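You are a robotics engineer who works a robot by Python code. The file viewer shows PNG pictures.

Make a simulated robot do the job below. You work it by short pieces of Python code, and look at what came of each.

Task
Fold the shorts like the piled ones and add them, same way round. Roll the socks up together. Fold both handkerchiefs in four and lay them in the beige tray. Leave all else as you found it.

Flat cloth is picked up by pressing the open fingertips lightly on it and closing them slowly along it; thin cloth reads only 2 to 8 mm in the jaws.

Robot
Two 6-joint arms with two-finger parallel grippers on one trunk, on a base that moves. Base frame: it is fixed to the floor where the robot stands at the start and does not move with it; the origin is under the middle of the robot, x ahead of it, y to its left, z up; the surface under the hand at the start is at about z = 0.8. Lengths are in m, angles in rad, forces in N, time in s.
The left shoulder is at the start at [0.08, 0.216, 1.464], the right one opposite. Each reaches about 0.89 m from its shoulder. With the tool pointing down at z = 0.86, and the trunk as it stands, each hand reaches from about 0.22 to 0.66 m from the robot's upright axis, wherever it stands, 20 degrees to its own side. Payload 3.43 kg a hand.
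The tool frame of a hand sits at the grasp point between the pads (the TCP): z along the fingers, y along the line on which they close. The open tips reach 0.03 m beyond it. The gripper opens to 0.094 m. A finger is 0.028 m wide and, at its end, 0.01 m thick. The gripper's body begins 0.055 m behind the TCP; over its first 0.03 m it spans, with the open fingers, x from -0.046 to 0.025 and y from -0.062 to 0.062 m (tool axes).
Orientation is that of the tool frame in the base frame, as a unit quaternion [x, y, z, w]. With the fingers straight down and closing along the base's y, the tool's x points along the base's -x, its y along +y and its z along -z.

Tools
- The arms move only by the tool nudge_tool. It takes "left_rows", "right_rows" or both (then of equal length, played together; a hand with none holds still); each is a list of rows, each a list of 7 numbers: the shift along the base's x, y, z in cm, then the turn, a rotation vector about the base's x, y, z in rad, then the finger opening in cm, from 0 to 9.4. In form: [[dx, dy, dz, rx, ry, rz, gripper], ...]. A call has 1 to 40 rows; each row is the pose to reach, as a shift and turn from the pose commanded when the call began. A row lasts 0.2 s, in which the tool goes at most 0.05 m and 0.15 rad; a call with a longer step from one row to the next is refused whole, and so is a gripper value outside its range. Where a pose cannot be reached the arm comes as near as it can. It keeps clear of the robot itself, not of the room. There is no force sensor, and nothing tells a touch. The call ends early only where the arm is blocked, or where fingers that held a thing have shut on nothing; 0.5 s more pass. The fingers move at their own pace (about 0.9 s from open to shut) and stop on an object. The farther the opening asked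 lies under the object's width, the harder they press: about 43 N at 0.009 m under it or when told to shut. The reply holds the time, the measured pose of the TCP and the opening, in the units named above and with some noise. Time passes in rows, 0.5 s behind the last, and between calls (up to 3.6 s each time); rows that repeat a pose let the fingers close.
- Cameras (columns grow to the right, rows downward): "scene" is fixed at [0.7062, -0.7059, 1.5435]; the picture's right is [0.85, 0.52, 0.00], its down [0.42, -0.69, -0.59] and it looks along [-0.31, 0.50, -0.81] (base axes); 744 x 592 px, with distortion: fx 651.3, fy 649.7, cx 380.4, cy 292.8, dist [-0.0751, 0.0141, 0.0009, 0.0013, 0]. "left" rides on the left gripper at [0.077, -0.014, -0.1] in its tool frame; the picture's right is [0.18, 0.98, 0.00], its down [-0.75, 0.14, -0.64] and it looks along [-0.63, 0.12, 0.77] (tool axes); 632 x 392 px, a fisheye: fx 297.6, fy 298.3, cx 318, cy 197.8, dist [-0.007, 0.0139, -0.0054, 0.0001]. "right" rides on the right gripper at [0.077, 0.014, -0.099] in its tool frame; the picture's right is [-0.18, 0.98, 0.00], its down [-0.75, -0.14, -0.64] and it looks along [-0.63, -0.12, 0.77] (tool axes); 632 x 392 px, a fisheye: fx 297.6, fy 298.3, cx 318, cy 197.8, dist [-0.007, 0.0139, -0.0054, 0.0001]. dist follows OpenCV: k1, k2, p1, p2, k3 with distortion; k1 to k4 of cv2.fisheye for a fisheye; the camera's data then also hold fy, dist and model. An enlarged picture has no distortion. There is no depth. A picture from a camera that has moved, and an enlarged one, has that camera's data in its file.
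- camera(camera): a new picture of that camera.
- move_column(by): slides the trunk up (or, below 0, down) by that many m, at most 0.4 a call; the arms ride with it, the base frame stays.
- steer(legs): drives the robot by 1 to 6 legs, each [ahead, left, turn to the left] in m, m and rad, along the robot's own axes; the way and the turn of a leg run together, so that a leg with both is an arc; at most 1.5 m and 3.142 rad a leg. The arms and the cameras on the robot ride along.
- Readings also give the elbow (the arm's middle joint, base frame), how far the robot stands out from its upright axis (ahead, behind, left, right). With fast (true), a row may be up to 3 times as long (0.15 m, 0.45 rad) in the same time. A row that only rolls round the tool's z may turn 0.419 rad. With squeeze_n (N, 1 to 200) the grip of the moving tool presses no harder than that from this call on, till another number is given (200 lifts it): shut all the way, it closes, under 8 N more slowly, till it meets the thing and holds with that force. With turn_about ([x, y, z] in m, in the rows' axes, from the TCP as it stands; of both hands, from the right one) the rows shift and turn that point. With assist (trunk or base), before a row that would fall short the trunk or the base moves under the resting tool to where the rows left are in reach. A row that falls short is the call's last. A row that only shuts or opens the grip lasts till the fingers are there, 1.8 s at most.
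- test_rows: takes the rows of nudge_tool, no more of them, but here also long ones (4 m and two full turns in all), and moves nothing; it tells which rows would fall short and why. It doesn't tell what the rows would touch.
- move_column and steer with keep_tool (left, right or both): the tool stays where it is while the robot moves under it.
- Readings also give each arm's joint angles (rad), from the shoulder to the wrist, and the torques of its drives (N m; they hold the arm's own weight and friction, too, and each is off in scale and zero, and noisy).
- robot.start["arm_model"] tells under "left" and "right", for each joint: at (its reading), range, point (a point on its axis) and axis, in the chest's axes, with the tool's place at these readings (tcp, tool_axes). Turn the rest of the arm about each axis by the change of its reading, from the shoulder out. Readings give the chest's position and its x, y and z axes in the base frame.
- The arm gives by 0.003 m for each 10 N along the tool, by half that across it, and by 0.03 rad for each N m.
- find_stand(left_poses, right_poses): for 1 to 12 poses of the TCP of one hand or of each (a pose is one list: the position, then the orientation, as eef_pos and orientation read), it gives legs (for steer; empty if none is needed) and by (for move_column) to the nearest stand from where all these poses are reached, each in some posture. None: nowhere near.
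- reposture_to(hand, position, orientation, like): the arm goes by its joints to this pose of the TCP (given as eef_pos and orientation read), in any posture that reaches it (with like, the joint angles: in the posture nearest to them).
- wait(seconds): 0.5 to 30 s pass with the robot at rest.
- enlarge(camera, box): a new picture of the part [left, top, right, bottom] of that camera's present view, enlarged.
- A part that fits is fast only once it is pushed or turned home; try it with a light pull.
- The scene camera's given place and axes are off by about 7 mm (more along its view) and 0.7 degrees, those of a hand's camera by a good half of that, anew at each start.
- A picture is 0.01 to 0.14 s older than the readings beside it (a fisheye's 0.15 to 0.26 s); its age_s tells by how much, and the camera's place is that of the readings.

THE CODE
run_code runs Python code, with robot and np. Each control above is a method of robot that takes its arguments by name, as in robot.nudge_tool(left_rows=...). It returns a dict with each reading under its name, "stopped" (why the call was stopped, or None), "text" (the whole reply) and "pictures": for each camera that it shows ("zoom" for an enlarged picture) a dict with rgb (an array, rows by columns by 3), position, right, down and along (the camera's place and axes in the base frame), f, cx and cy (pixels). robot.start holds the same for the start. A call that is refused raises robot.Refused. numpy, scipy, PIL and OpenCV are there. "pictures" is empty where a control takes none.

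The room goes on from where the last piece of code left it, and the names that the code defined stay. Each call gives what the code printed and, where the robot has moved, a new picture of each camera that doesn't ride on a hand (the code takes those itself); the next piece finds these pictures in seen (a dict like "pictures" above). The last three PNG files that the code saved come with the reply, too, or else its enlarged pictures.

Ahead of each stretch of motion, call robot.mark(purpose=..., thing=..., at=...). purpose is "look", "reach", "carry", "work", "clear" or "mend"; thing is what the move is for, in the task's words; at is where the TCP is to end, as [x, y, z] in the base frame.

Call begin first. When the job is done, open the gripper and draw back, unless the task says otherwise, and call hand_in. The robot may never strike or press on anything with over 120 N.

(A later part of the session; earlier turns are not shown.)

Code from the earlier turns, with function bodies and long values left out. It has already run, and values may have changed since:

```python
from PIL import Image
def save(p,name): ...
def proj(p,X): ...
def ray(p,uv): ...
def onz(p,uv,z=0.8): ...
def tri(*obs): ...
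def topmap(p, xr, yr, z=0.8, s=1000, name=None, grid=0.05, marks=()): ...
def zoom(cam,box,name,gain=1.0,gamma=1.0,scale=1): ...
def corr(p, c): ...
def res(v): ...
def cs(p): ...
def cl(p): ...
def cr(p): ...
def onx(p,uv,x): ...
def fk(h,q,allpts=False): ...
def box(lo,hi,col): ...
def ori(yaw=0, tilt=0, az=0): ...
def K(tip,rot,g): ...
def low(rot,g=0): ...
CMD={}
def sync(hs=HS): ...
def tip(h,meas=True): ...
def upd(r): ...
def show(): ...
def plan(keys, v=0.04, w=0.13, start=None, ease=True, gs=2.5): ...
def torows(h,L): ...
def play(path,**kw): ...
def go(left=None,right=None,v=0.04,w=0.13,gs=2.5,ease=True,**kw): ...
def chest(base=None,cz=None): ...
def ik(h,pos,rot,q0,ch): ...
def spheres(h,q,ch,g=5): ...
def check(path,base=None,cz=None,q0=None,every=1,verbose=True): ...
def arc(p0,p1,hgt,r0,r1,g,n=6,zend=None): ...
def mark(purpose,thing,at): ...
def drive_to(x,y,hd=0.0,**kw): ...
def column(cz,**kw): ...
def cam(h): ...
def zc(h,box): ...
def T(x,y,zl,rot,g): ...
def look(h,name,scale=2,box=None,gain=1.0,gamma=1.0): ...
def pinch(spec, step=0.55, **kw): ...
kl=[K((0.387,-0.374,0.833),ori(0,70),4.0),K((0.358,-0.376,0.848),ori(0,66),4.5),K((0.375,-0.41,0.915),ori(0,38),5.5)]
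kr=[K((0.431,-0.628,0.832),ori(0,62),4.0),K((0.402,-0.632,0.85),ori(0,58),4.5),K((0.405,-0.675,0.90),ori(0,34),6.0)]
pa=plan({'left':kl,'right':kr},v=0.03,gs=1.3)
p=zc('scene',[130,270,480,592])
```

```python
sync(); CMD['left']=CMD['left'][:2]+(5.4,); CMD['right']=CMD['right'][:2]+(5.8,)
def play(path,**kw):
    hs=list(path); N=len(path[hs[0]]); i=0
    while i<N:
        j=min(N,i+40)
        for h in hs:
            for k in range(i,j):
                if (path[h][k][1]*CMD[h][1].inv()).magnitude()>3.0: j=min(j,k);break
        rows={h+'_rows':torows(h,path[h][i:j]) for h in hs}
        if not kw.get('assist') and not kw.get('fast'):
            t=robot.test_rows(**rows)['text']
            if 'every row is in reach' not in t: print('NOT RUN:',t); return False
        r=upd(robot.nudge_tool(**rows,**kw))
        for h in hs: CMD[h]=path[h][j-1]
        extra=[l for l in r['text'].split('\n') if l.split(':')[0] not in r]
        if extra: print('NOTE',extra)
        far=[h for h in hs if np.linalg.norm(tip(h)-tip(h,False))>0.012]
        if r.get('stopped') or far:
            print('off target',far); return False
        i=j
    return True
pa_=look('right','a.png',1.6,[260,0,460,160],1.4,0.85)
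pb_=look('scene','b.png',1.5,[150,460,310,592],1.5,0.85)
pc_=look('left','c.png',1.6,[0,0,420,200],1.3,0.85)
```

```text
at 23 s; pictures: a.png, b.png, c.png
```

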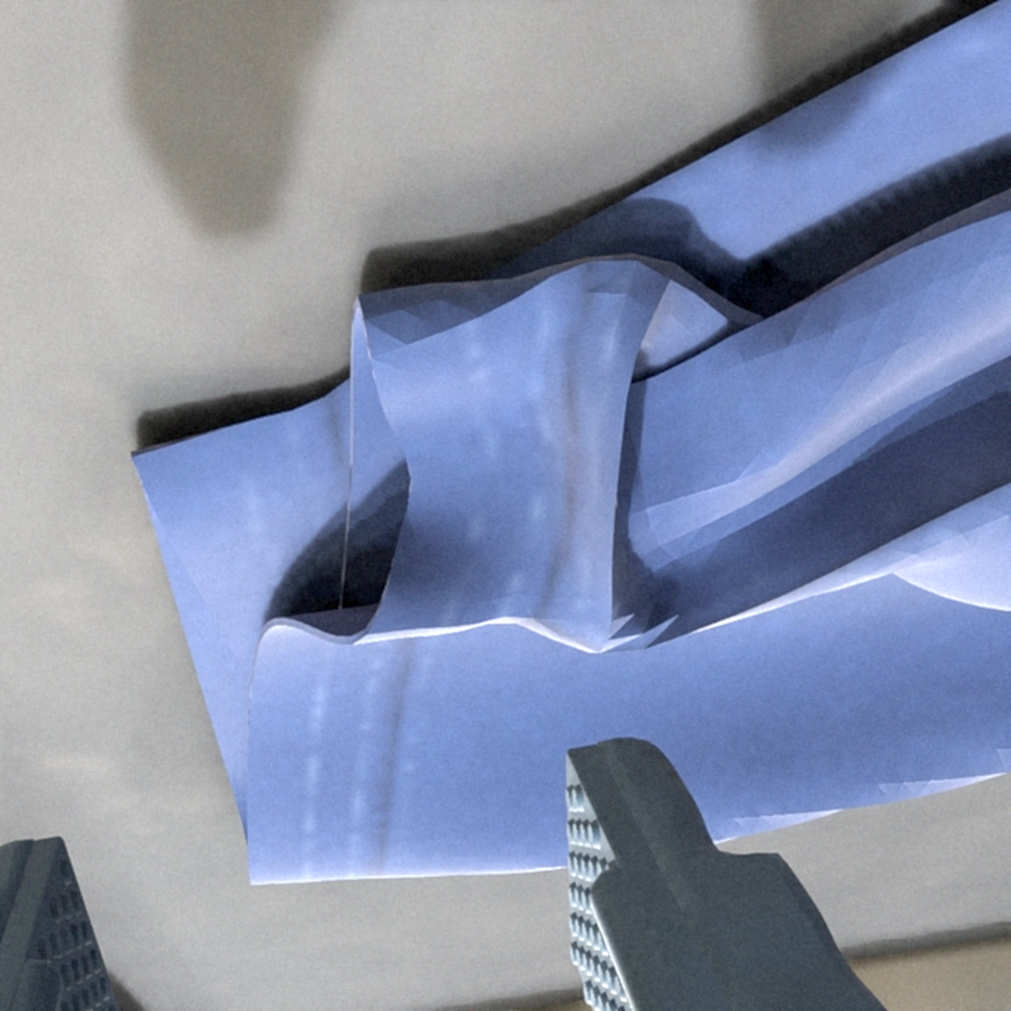

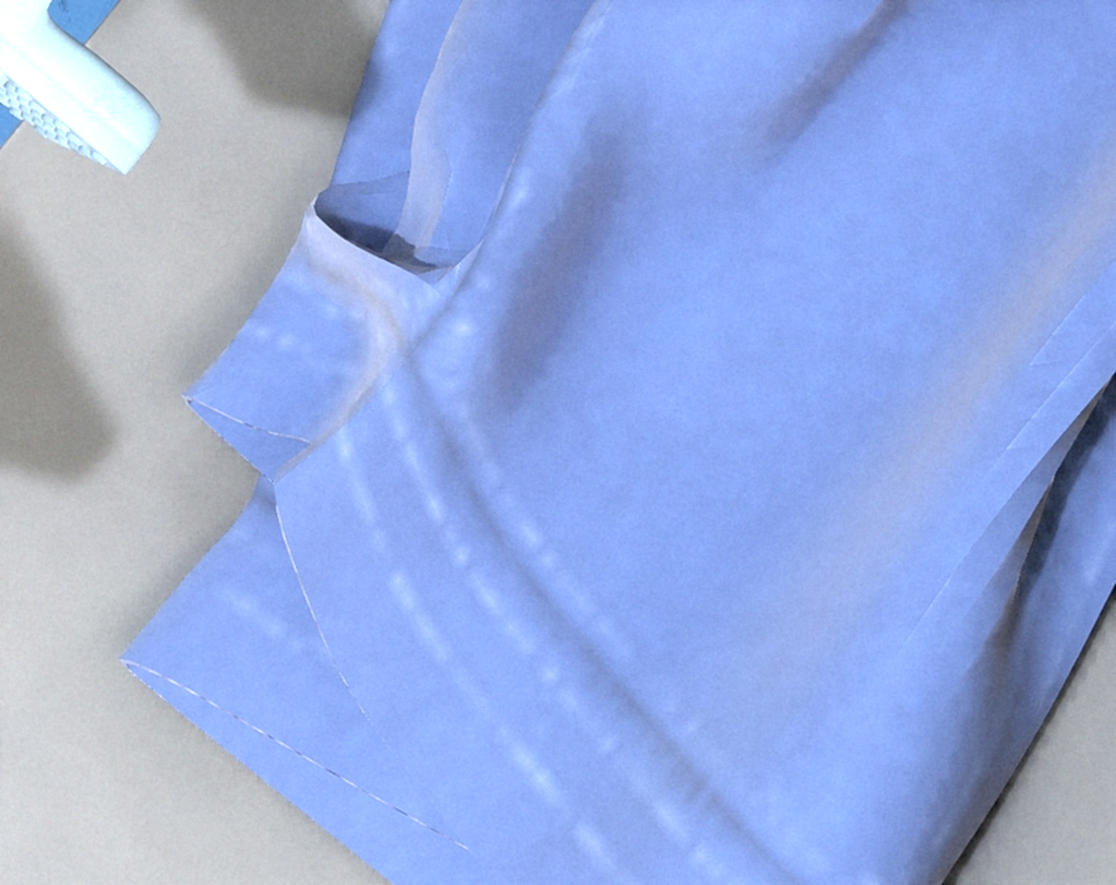

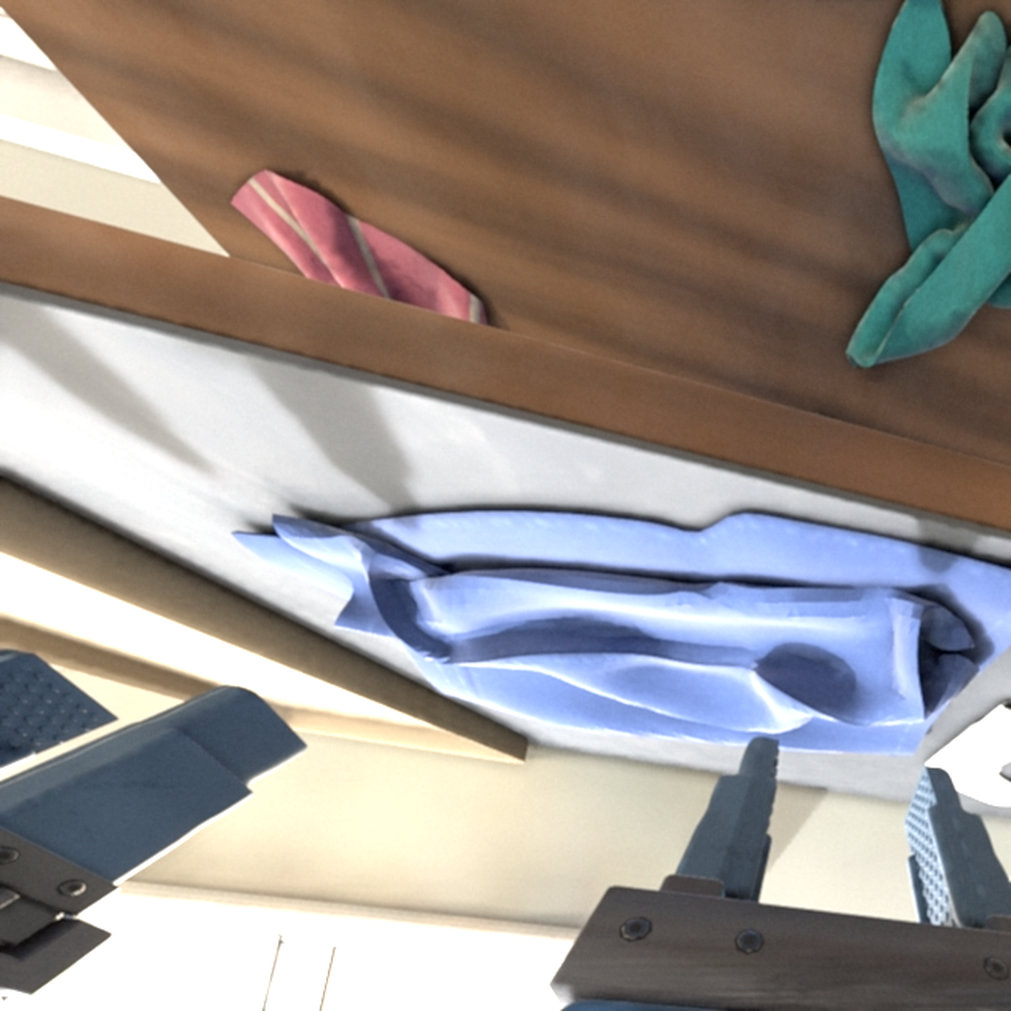

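```python
def tr(a,ua,sa,b,ub,sb):
    X,e=tri((a,np.array(ua)/sa),(b,np.array(ub)/sb)); return np.round(X,4),np.round(e[0],4)
print('top corner',tr(pa_,(358,298),1.6,pb_,(186,398),1.5))
print('fold top',tr(pa_,(268,621),1.6,pb_,(275,483),1.5))
print('bottom corner',tr(pa_,(133,453),1.6,pb_,(121,660),1.5))
print('wrinkle',tr(pa_,(672,282),1.6,pb_,(316,198),1.5))
print('wrinkle top',tr(pa_,(600,652),1.6,pb_,(437,283),1.5))
print('seam corner',[onz(pa_,np.array((251,884))/1.6,z) for z in(0.81,0.82,0.83)])
print('top corner LR',tr(pa_,(358,298),1.6,pc_,(274,516),1.6),tr(pa_,(133,453),1.6,pc_,(233,533),1.6))
```

```text
top corner (array([ 0.402 , -0.6457,  0.8046]), np.float64(0.0019))
fold top (array([ 0.4344, -0.6585,  0.831 ]), np.float64(0.0059))
bottom corner (array([ 0.422 , -0.684 ,  0.8041]), np.float64(0.0022))
wrinkle (array([ 0.4011, -0.6062,  0.8137]), np.float64(0.0038))
wrinkle top (array([ 0.4408, -0.6131,  0.8426]), np.float64(0.0013))
seam corner [array([ 0.5894, -0.6903,  0.81  ]), array([ 0.5658, -0.6876,  0.82  ]), array([ 0.5421, -0.6848,  0.83  ])]
top corner LR (array([ 0.4015, -0.6435,  0.8082]), np.float64(0.0021)) (array([ 0.4208, -0.6809,  0.808 ]), np.float64(0.002))
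at 23 s; pictures: none, as the robot has not moved
```

```python
pd_=look('left','a.png',1.6,[170,30,420,200],1.1,1.0)
pe_=look('scene','b.png',1.5,[230,280,410,450],1.5,0.85)
pf_=look('right','c.png',1.6,[400,0,632,130],1.3,0.85)
```

```text
at 23 s; pictures: a.png, b.png, c.png
```

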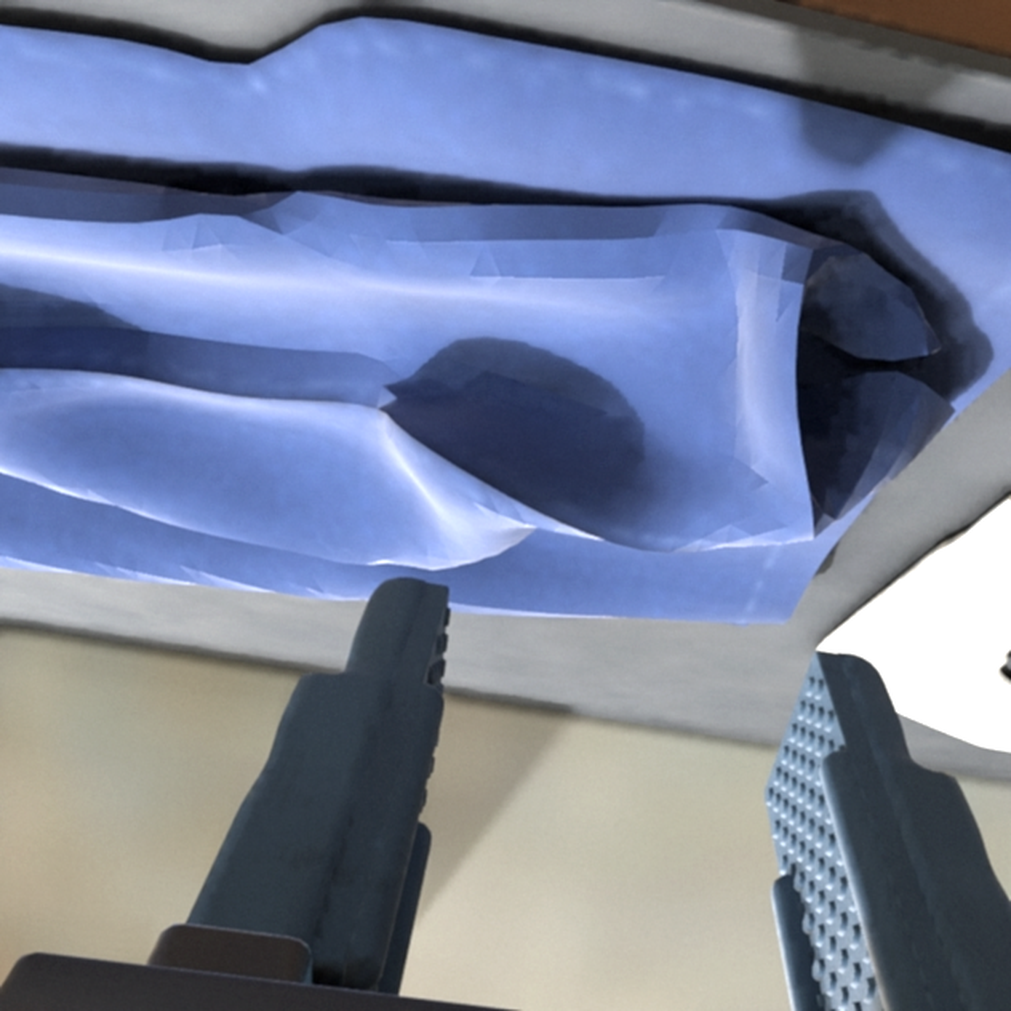

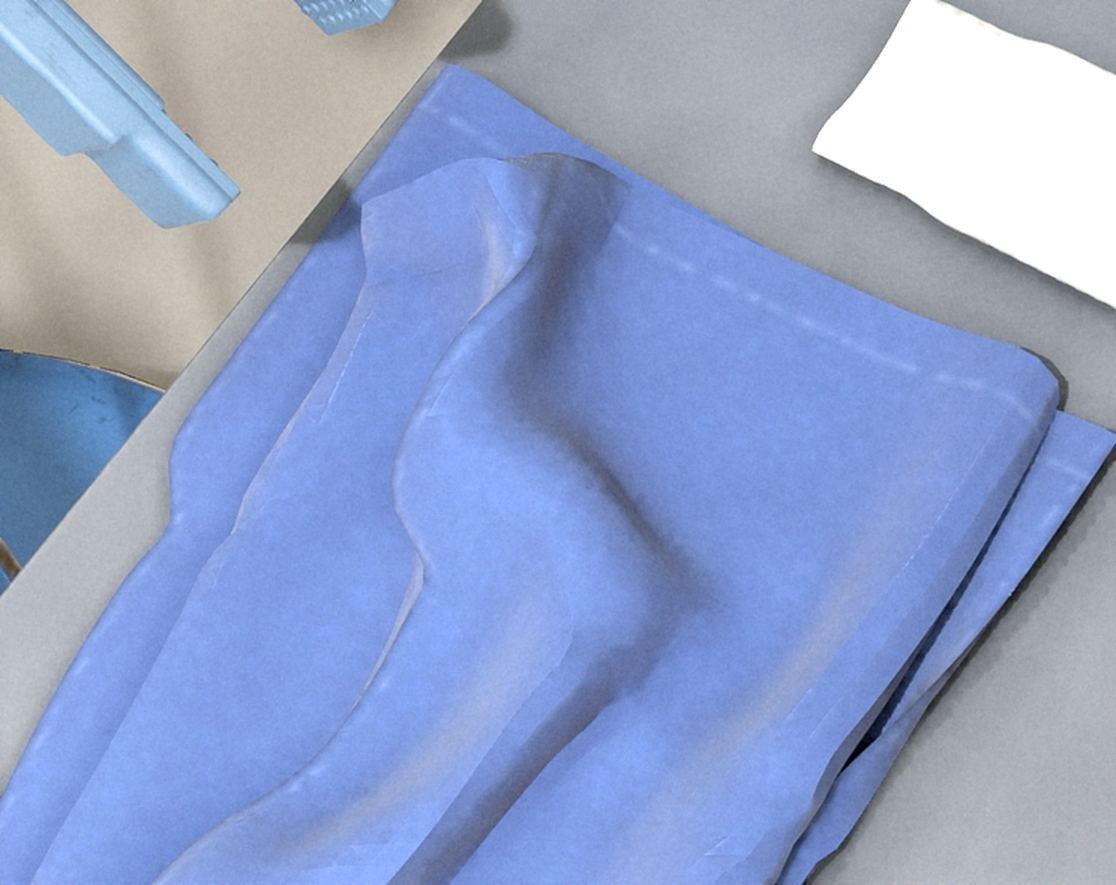

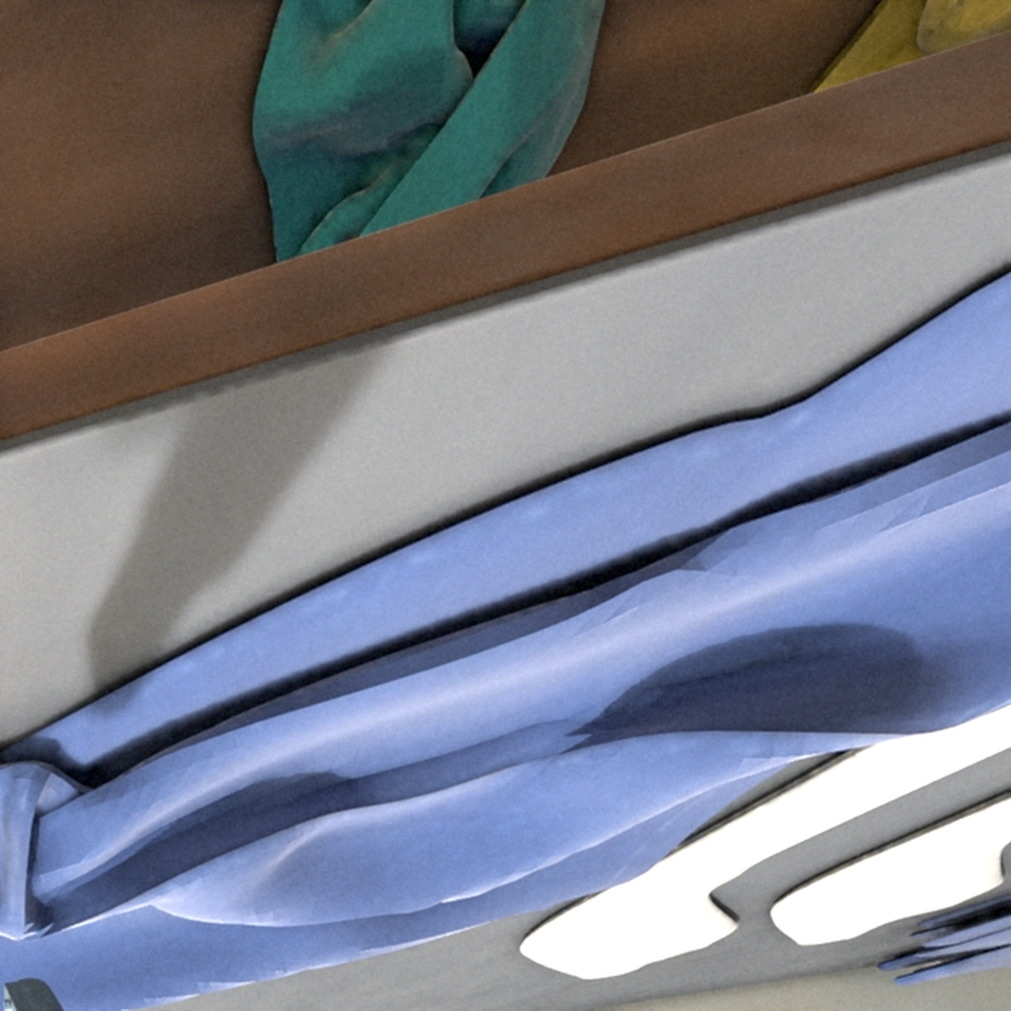

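```python
print('notch',tr(pd_,(385,408),1.6,pe_,(428,572),1.5))
print('ridge',tr(pd_,(812,540),1.6,pe_,(535,240),1.5))
def epi(a,ua,sa,b,poly,sb):
    poly=np.array(poly,float); best=None
    for p,q in zip(poly,poly[1:]):
        for t in np.linspace(0,1,20):
            X,e=tri((a,np.array(ua)/sa),(b,(p+(q-p)*t)/sb))
            if best is None or e[0]<best[1]: best=(X,e[0])
    return np.round(best[0],4)
seam=[(545,190),(535,245),(480,310),(435,365),(400,450),(395,500),(428,572)]
for u in[(740,547),(660,550),(580,535),(480,480)]: print(epi(pd_,u,1.6,pe_,seam,1.5))
```

```text
notch (array([ 0.4332, -0.4472,  0.8205]), np.float64(0.0002))
ridge (array([ 0.4094, -0.3602,  0.8405]), np.float64(0.0051))
[ 0.4134 -0.3693  0.8451]
[ 0.4141 -0.3859  0.8484]
[ 0.4137 -0.4025  0.8485]
[ 0.4145 -0.4239  0.8406]
at 23 s; pictures: none, as the robot has not moved
```

```python
mark('mend','shorts',(0.41,-0.39,0.856))
column(1.38,keep_tool='both')
oL,oR=ori(-90,8),ori(90,8)
kl=[K((0.405,-0.392,0.885),ori(-75,12),4.8),K((0.413,-0.39,0.86),oL,4.8),K((0.413,-0.39,0.826),oL,4.8)]
kr=[K((0.428,-0.642,0.88),ori(75,12),4.5),K((0.437,-0.636,0.853),oR,4.5),K((0.437,-0.636,0.818),oR,4.5)]
pa=plan({'left':kl,'right':kr},v=[0.035,0.02,0.015]); q=check(pa,every=3)
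st={'left':kl[-1][:2]+(0,),'right':kr[-1][:2]+(0,)}
kl2=[K((0.44,-0.39,0.90),ori(-90,18),0),K((0.465,-0.39,0.955),ori(-90,30),0),K((0.415,-0.387,0.91),ori(-90,45),0),K((0.382,-0.385,0.86),ori(-90,55),0),K((0.374,-0.385,0.829),ori(-90,60),0)]
kr2=[K((0.462,-0.645,0.875),ori(90,18),0),K((0.495,-0.658,0.912),ori(90,30),0),K((0.467,-0.661,0.883),ori(90,42),0),K((0.45,-0.661,0.85),ori(90,52),0),K((0.445,-0.661,0.829),ori(90,56),0)]
pb=plan({'left':kl2,'right':kr2},start=st,v=0.028); q=check(pb,every=2,q0=q)
```

```text
0 | l [-0.70 -0.63  2.30 -0.52 -1.08  0.74] e0.000 wall0.441 sill0.42 tab9.000 | r [-0.40 -0.49  2.30 -0.24 -1.22  0.35] e0.000 wall0.403 sill0.37 tab0.146 | gap 0.143
 3 | l [-0.46 -0.56  2.34 -0.20 -1.18  0.06] e0.000 wall0.420 sill0.42 tab0.146 | r [-0.32 -0.41  2.30 -0.10 -1.37 -0.10] e0.000 wall0.388 sill0.36 tab0.148 | gap 0.155
 6 | l [-0.34 -0.43  2.32 -0.06 -1.43 -0.44] e0.000 wall0.400 sill0.40 tab0.145 | r [-0.29 -0.31  2.26 -0.04 -1.55 -0.48] e0.000 wall0.373 sill0.33 tab0.149 | gap 0.164
 9 | l [-0.31 -0.28  2.26 -0.04 -1.67 -0.80] e0.000 wall0.383 sill0.36 tab0.150 | r [-0.31 -0.20  2.18 -0.04 -1.71 -0.80] e0.000 wall0.359 sill0.31 tab0.148 | gap 0.168
12 | l [-0.30 -0.17  2.14 -0.05 -1.81 -1.16] e0.000 wall0.358 sill0.33 tab0.144 | r [-0.33 -0.10  2.06 -0.06 -1.79 -1.13] e0.000 wall0.335 sill0.28 tab0.138 | gap 0.146
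15 | l [-0.29 -0.16  2.01 -0.04 -1.72 -1.29] e0.000 wall0.351 sill0.33 tab0.104 | r [-0.32 -0.09  1.91 -0.04 -1.69 -1.26] e0.000 wall0.327 sill0.28 tab0.096 | gap 0.144
16 | l [-0.29 -0.17  1.99 -0.04 -1.69 -1.29] e0.000 wall0.351 sill0.34 tab0.096 | r [-0.32 -0.09  1.89 -0.04 -1.67 -1.25] e0.000 wall0.327 sill0.29 tab0.088 | gap 0.144
 0 | l [-0.29 -0.17  2.03 -0.05 -1.70 -1.29] e0.000 wall0.350 sill0.33 tab0.109 | r [-0.32 -0.10  1.93 -0.06 -1.67 -1.26] e0.000 wall0.327 sill0.28 tab0.098 | gap 0.145
 2 | l [-0.30 -0.16  2.18 -0.09 -1.73 -1.30] e0.000 wall0.344 sill0.32 tab0.155 | r [-0.31 -0.11  2.06 -0.09 -1.66 -1.28] e0.000 wall0.323 sill0.27 tab0.132 | gap 0.153
 4 | l [-0.32 -0.15  2.31 -0.15 -1.68 -1.31] e0.000 wall0.339 sill0.31 tab0.199 | r [-0.28 -0.13  2.14 -0.13 -1.53 -1.32] e0.000 wall0.309 sill0.25 tab0.157 | gap 0.170
 6 | l [-0.41 -0.40  2.34 -0.27 -1.30 -1.17] e0.000 wall0.370 sill0.36 tab0.158 | r [-0.32 -0.29  2.16 -0.20 -1.25 -1.25] e0.000 wall0.327 sill0.29 tab0.127 | gap 0.175
 8 | l [-0.58 -0.60  2.23 -0.54 -0.93 -0.82] e0.000 wall0.409 sill0.40 tab0.126 | r [-0.39 -0.43  2.10 -0.35 -0.94 -1.08] e0.000 wall0.348 sill0.33 tab0.086 | gap 0.181
10 | l [-0.78 -0.66  2.02 -0.98 -0.80 -0.28] e0.000 wall0.432 sill0.44 tab9.000 | r [-0.46 -0.49  1.97 -0.61 -0.68 -0.79] e0.000 wall0.361 sill0.36 tab0.040 | gap 0.184
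11 | l [-0.83 -0.65  1.95 -1.10 -0.80 -0.13] e0.000 wall0.435 sill0.45 tab9.000 | r [-0.47 -0.49  1.92 -0.70 -0.63 -0.69] e0.000 wall0.363 sill0.36 tab0.027 | gap 0.185
at 25 s; pictures: scene
```

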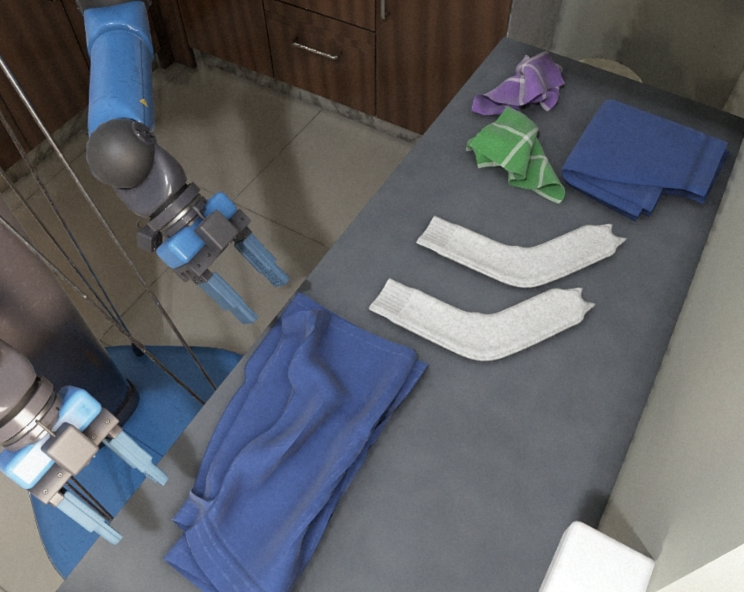

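```python
if play(pa):
    pinch({'left':(0,0,0),'right':(0,0,0)},step=1.0)
show()
look('left','a.png',1.5);look('right','b.png',1.5)
```

```text
left tip [ 0.4124 -0.39    0.8261] err mm [-0.6 -0.   0.1] rot 0.006 open 0.0025 q [-0.288, -0.169, 0.0, 1.993, -0.038, -1.695, -1.293] tau [-0.98, 5.59, 1.35, 8.69, -0.08, 0.17, 0.16]
right tip [ 0.4374 -0.6365  0.8188] err mm [ 0.4 -0.5  0.8] rot 0.005 open 0.0058 q [-0.319, -0.091, 0.0, 1.895, -0.04, -1.674, -1.258] tau [0.23, 5.74, -0.28, 4.72, -0.13, 0.28, -0.18]
t 35.6 base [0.0194, -0.5229, 0.001] chest [0.0205, -0.5222, 1.3786]
at 36 s; pictures: scene, a.png, b.png
```

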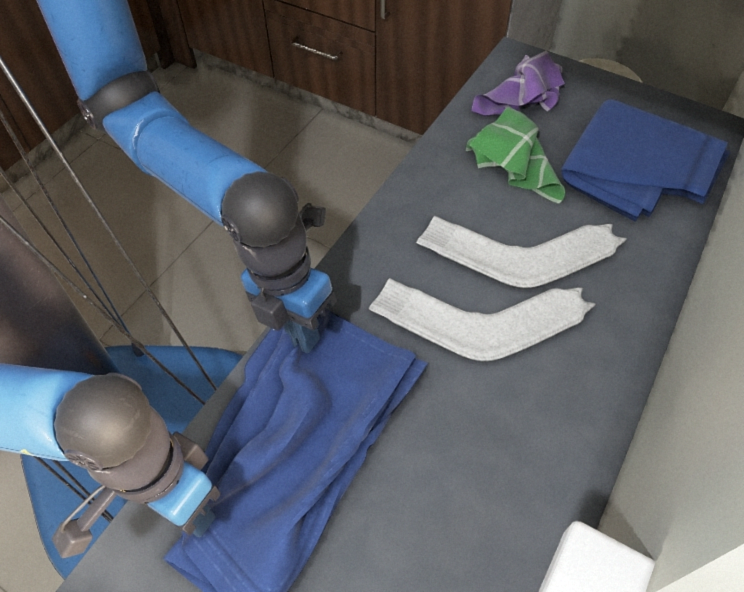

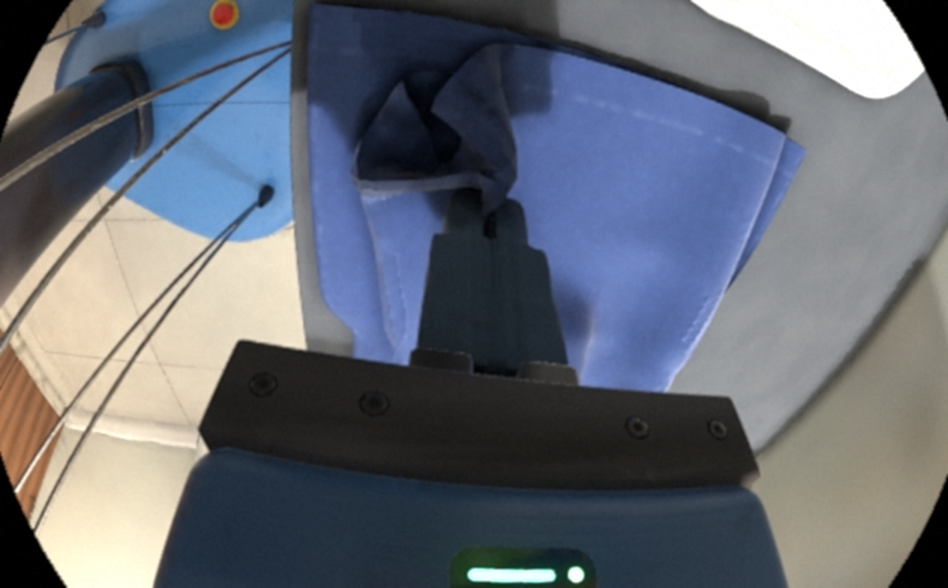

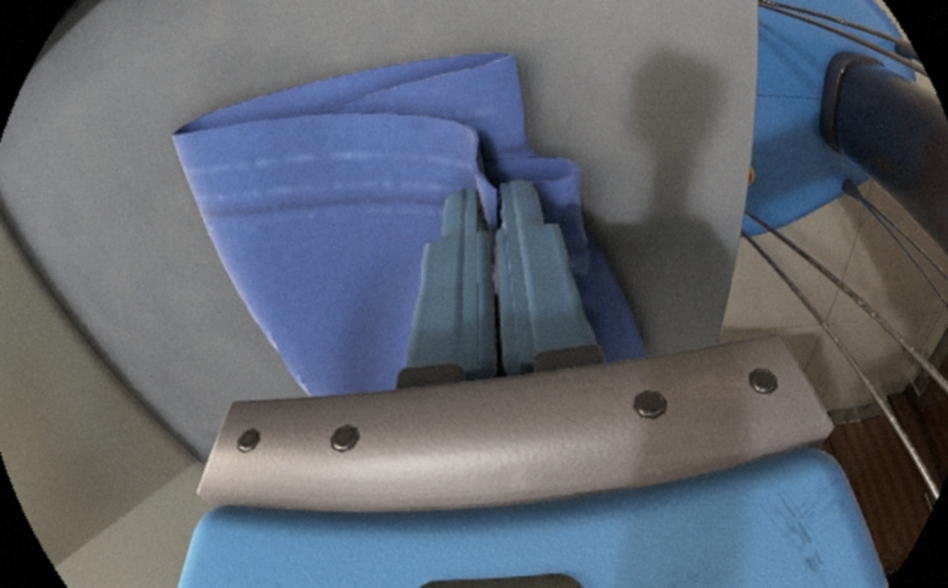

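```python
kl2=[K((0.44,-0.39,0.90),ori(-90,18),0),K((0.47,-0.39,0.96),ori(-90,30),0)]
kr2=[K((0.462,-0.643,0.875),ori(90,18),0),K((0.497,-0.65,0.915),ori(90,30),0)]
mark('mend','shorts',(0.35,-0.39,0.845))
go(left=kl2,right=kr2,v=0.03); show()
look('left','a.png',1.5);look('right','b.png',1.5)
p=look('scene','c.png',1.5,[130,270,480,592],1.5,0.85)
```

```text
left tip [ 0.4695 -0.39    0.9604] err mm [-0.5  0.   0.4] rot 0.005 open 0.0025 q [-0.321, -0.15, 0.0, 2.323, -0.161, -1.672, -1.312] tau [-0.56, 5.58, 1.0, 8.62, -0.19, 0.69, 0.11]
right tip [ 0.4972 -0.6504  0.9155] err mm [ 0.2 -0.4  0.5] rot 0.003 open 0.0058 q [-0.304, -0.126, 0.0, 2.147, -0.15, -1.52, -1.3] tau [0.12, 4.74, -0.18, 4.96, -0.29, 0.98, -0.12]
t 37.3 base [0.0194, -0.5229, 0.001] chest [0.0204, -0.5223, 1.3786]
at 38 s; pictures: scene, a.png, b.png, c.png
```

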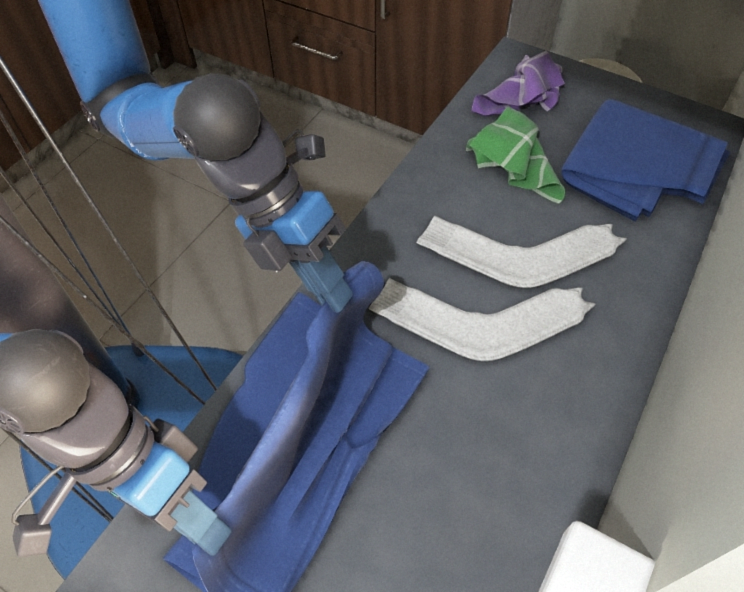

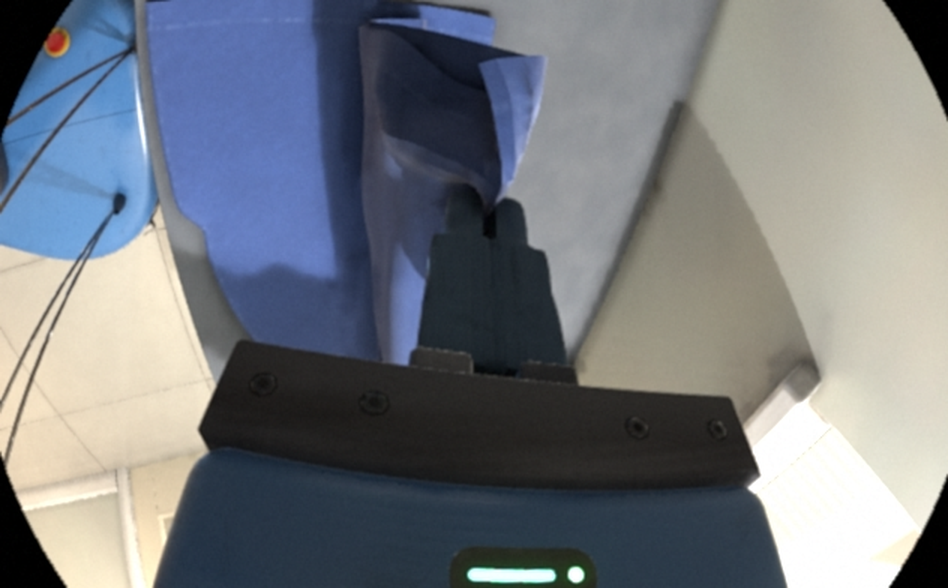

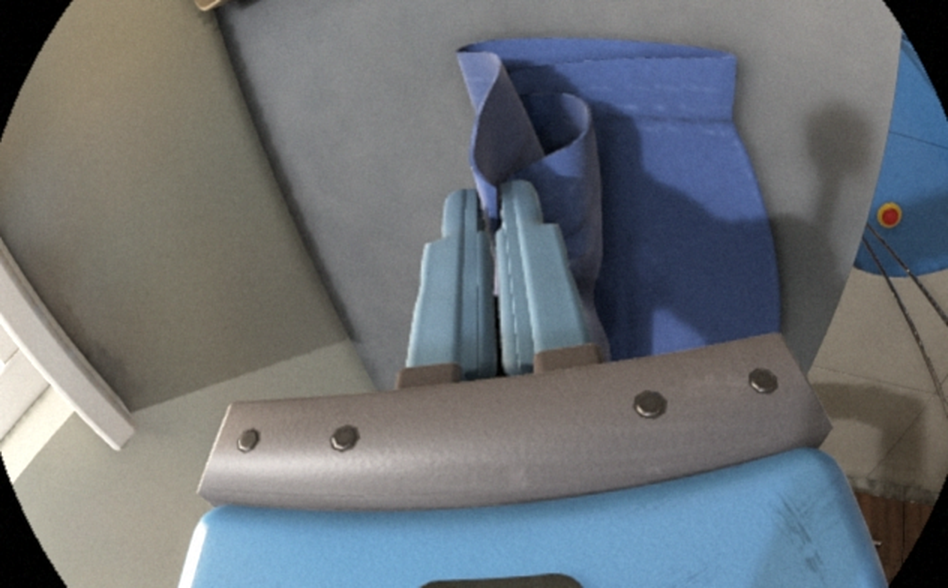

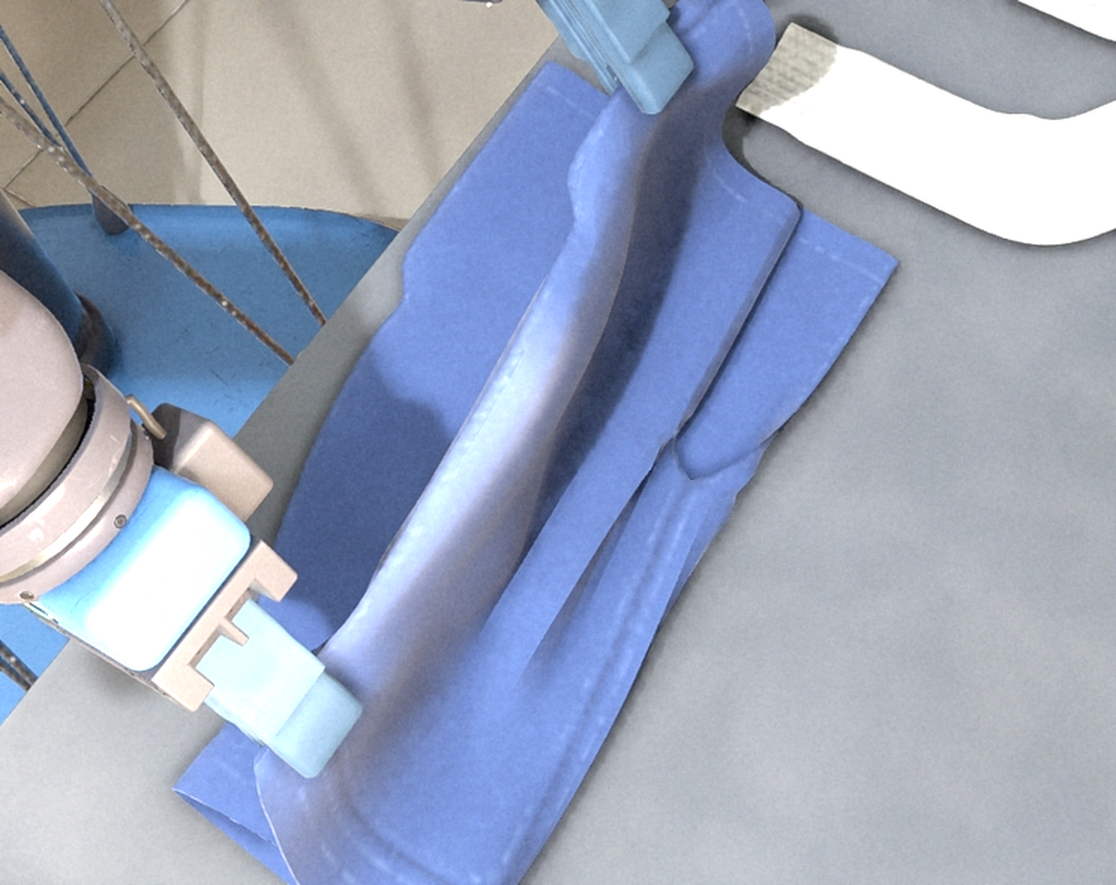

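```python
kl2=[K((0.54,-0.393,1.0),ori(-90,27),0),K((0.615,-0.398,1.015),ori(-90,22),0)]
kr2=[K((0.545,-0.652,0.93),ori(90,25),0),K((0.595,-0.655,0.935),ori(90,20),0)]
go(left=kl2,right=kr2,v=0.03); show()
look('left','a.png',1.5);look('right','b.png',1.5)
p=look('scene','c.png',1.5,[130,270,520,592],1.5,0.85)
```

```text
left tip [ 0.6149 -0.398   1.0147] err mm [-0.1 -0.  -0.3] rot 0.006 open 0.0025 q [-0.211, 0.382, 0.0, 1.89, -0.082, -1.894, -1.407] tau [-0.64, 15.43, 1.21, 8.08, -0.15, 0.57, 0.13]
right tip [ 0.5948 -0.6552  0.9363] err mm [-0.2 -0.2  1.3] rot 0.006 open 0.0058 q [-0.195, 0.25, 0.0, 1.824, -0.063, -1.726, -1.398] tau [0.05, 10.69, -0.18, 4.83, -0.17, 0.68, -0.15]
t 39.9 base [0.0194, -0.5229, 0.001] chest [0.0205, -0.5222, 1.3786]
at 40 s; pictures: scene, a.png, b.png, c.png
```

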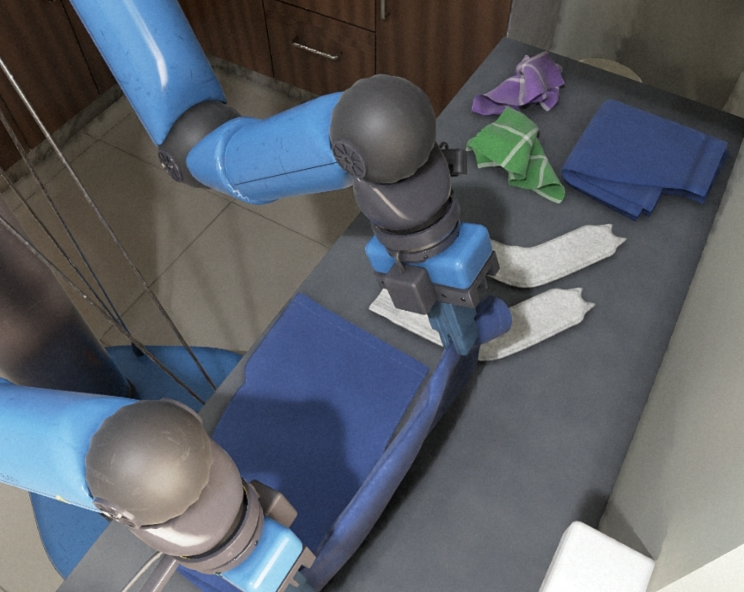

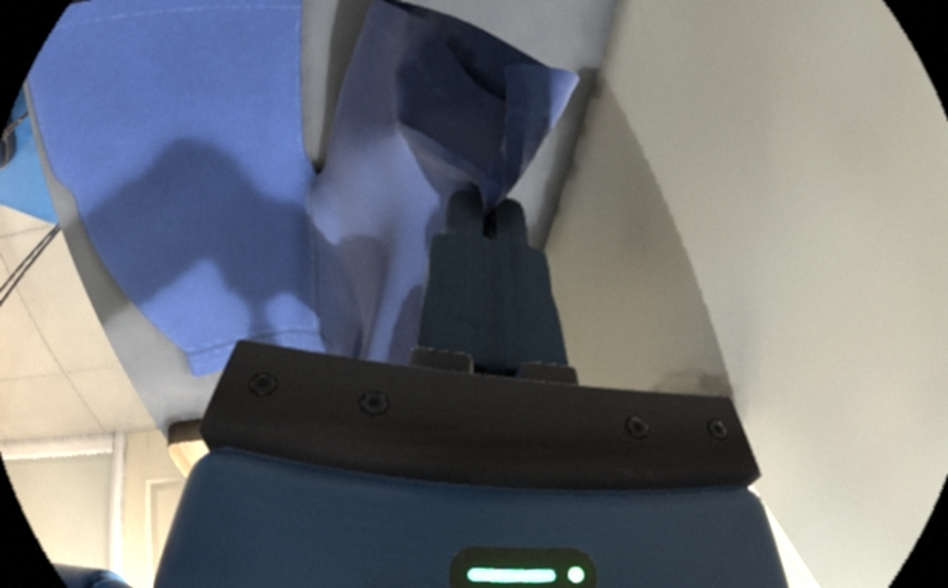

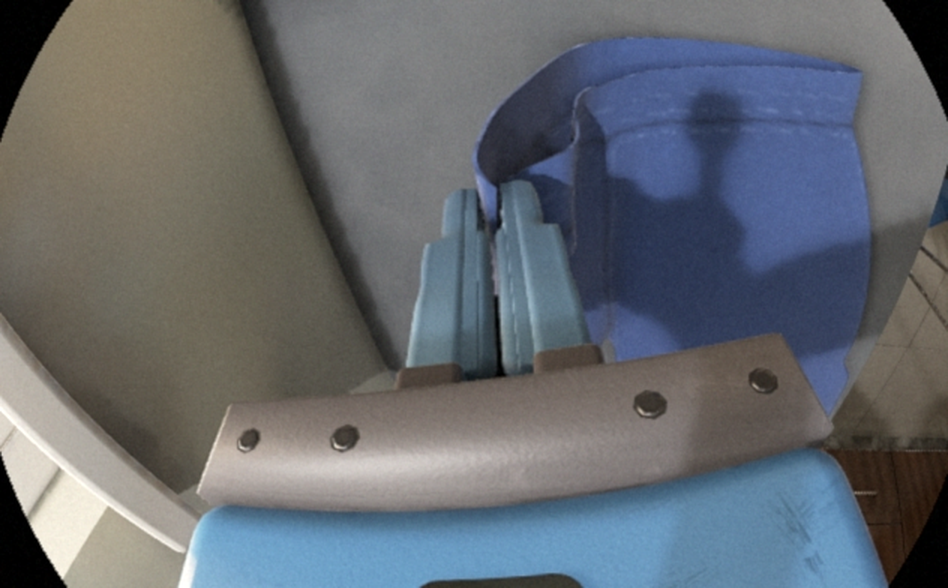

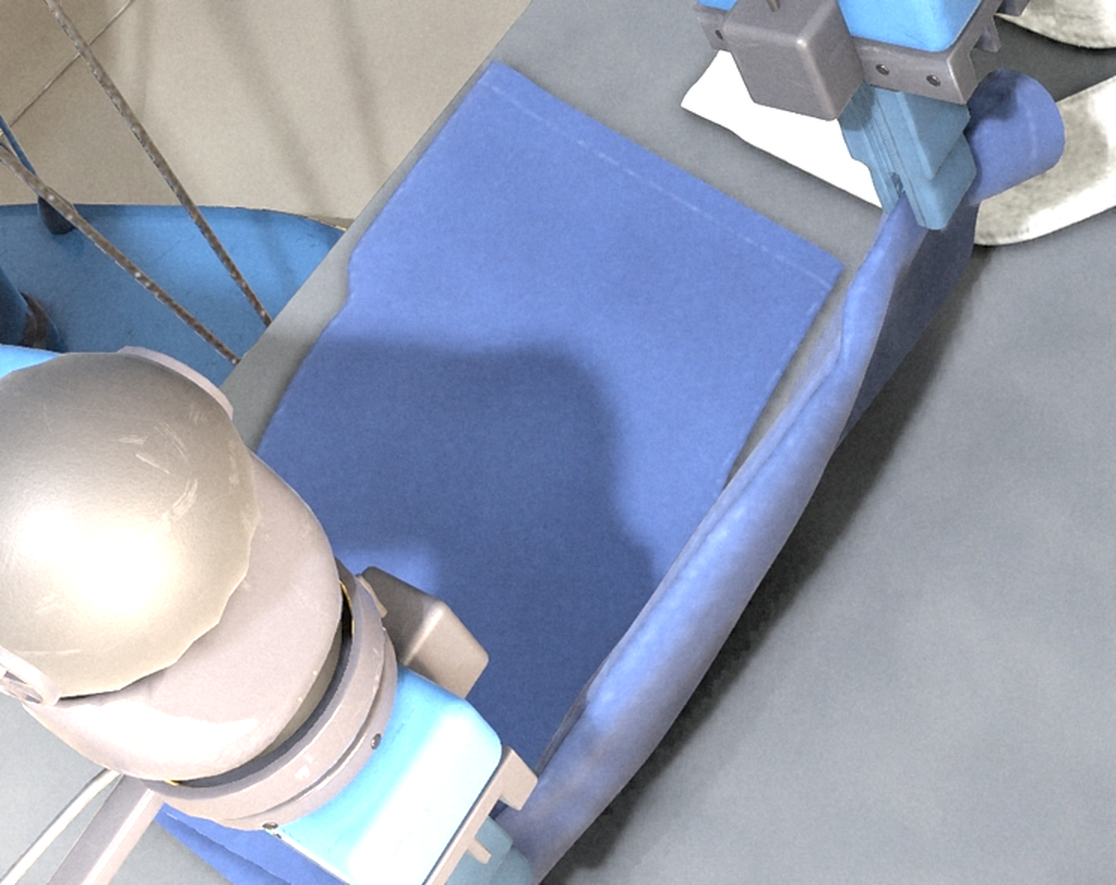

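```python
kl2=[K((0.553,-0.397,0.988),ori(-90,28),0),K((0.483,-0.395,0.93),ori(-90,38),0),K((0.425,-0.393,0.877),ori(-90,48),0),K((0.388,-0.392,0.845),ori(-90,56),0),K((0.374,-0.392,0.829),ori(-90,60),0)]
kr2=[K((0.555,-0.656,0.918),ori(90,27),0),K((0.51,-0.657,0.882),ori(90,36),0),K((0.474,-0.657,0.853),ori(90,46),0),K((0.453,-0.657,0.836),ori(90,53),0),K((0.446,-0.657,0.829),ori(90,56),0)]
go(left=kl2,right=kr2,v=0.028); show()
look('left','a.png',1.5);look('right','b.png',1.5)
p=zc('scene',[130,270,480,592])
topmap(p,(0.3,0.66),(-0.75,-0.27),z=0.812,s=2400,name='c.png',grid=0.025)
```

```text
left tip [ 0.3743 -0.3925  0.8293] err mm [ 0.3 -0.5  0.3] rot 0.011 open 0.0025 q [-0.878, -0.637, 0.0, 1.951, -1.084, -0.848, -0.133] tau [-0.59, -3.18, 0.81, 8.56, -0.76, -0.02, 0.02]
right tip [ 0.4457 -0.6566  0.8295] err mm [-0.3  0.4  0.5] rot 0.009 open 0.0057 q [-0.489, -0.49, 0.0, 1.927, -0.695, -0.644, -0.691] tau [0.53, 0.01, -0.11, 5.61, -0.57, 0.72, -0.21]
t 43.7 base [0.0194, -0.5229, 0.001] chest [0.0204, -0.5221, 1.3786]
at 44 s; pictures: scene, a.png, b.png, c.png
```

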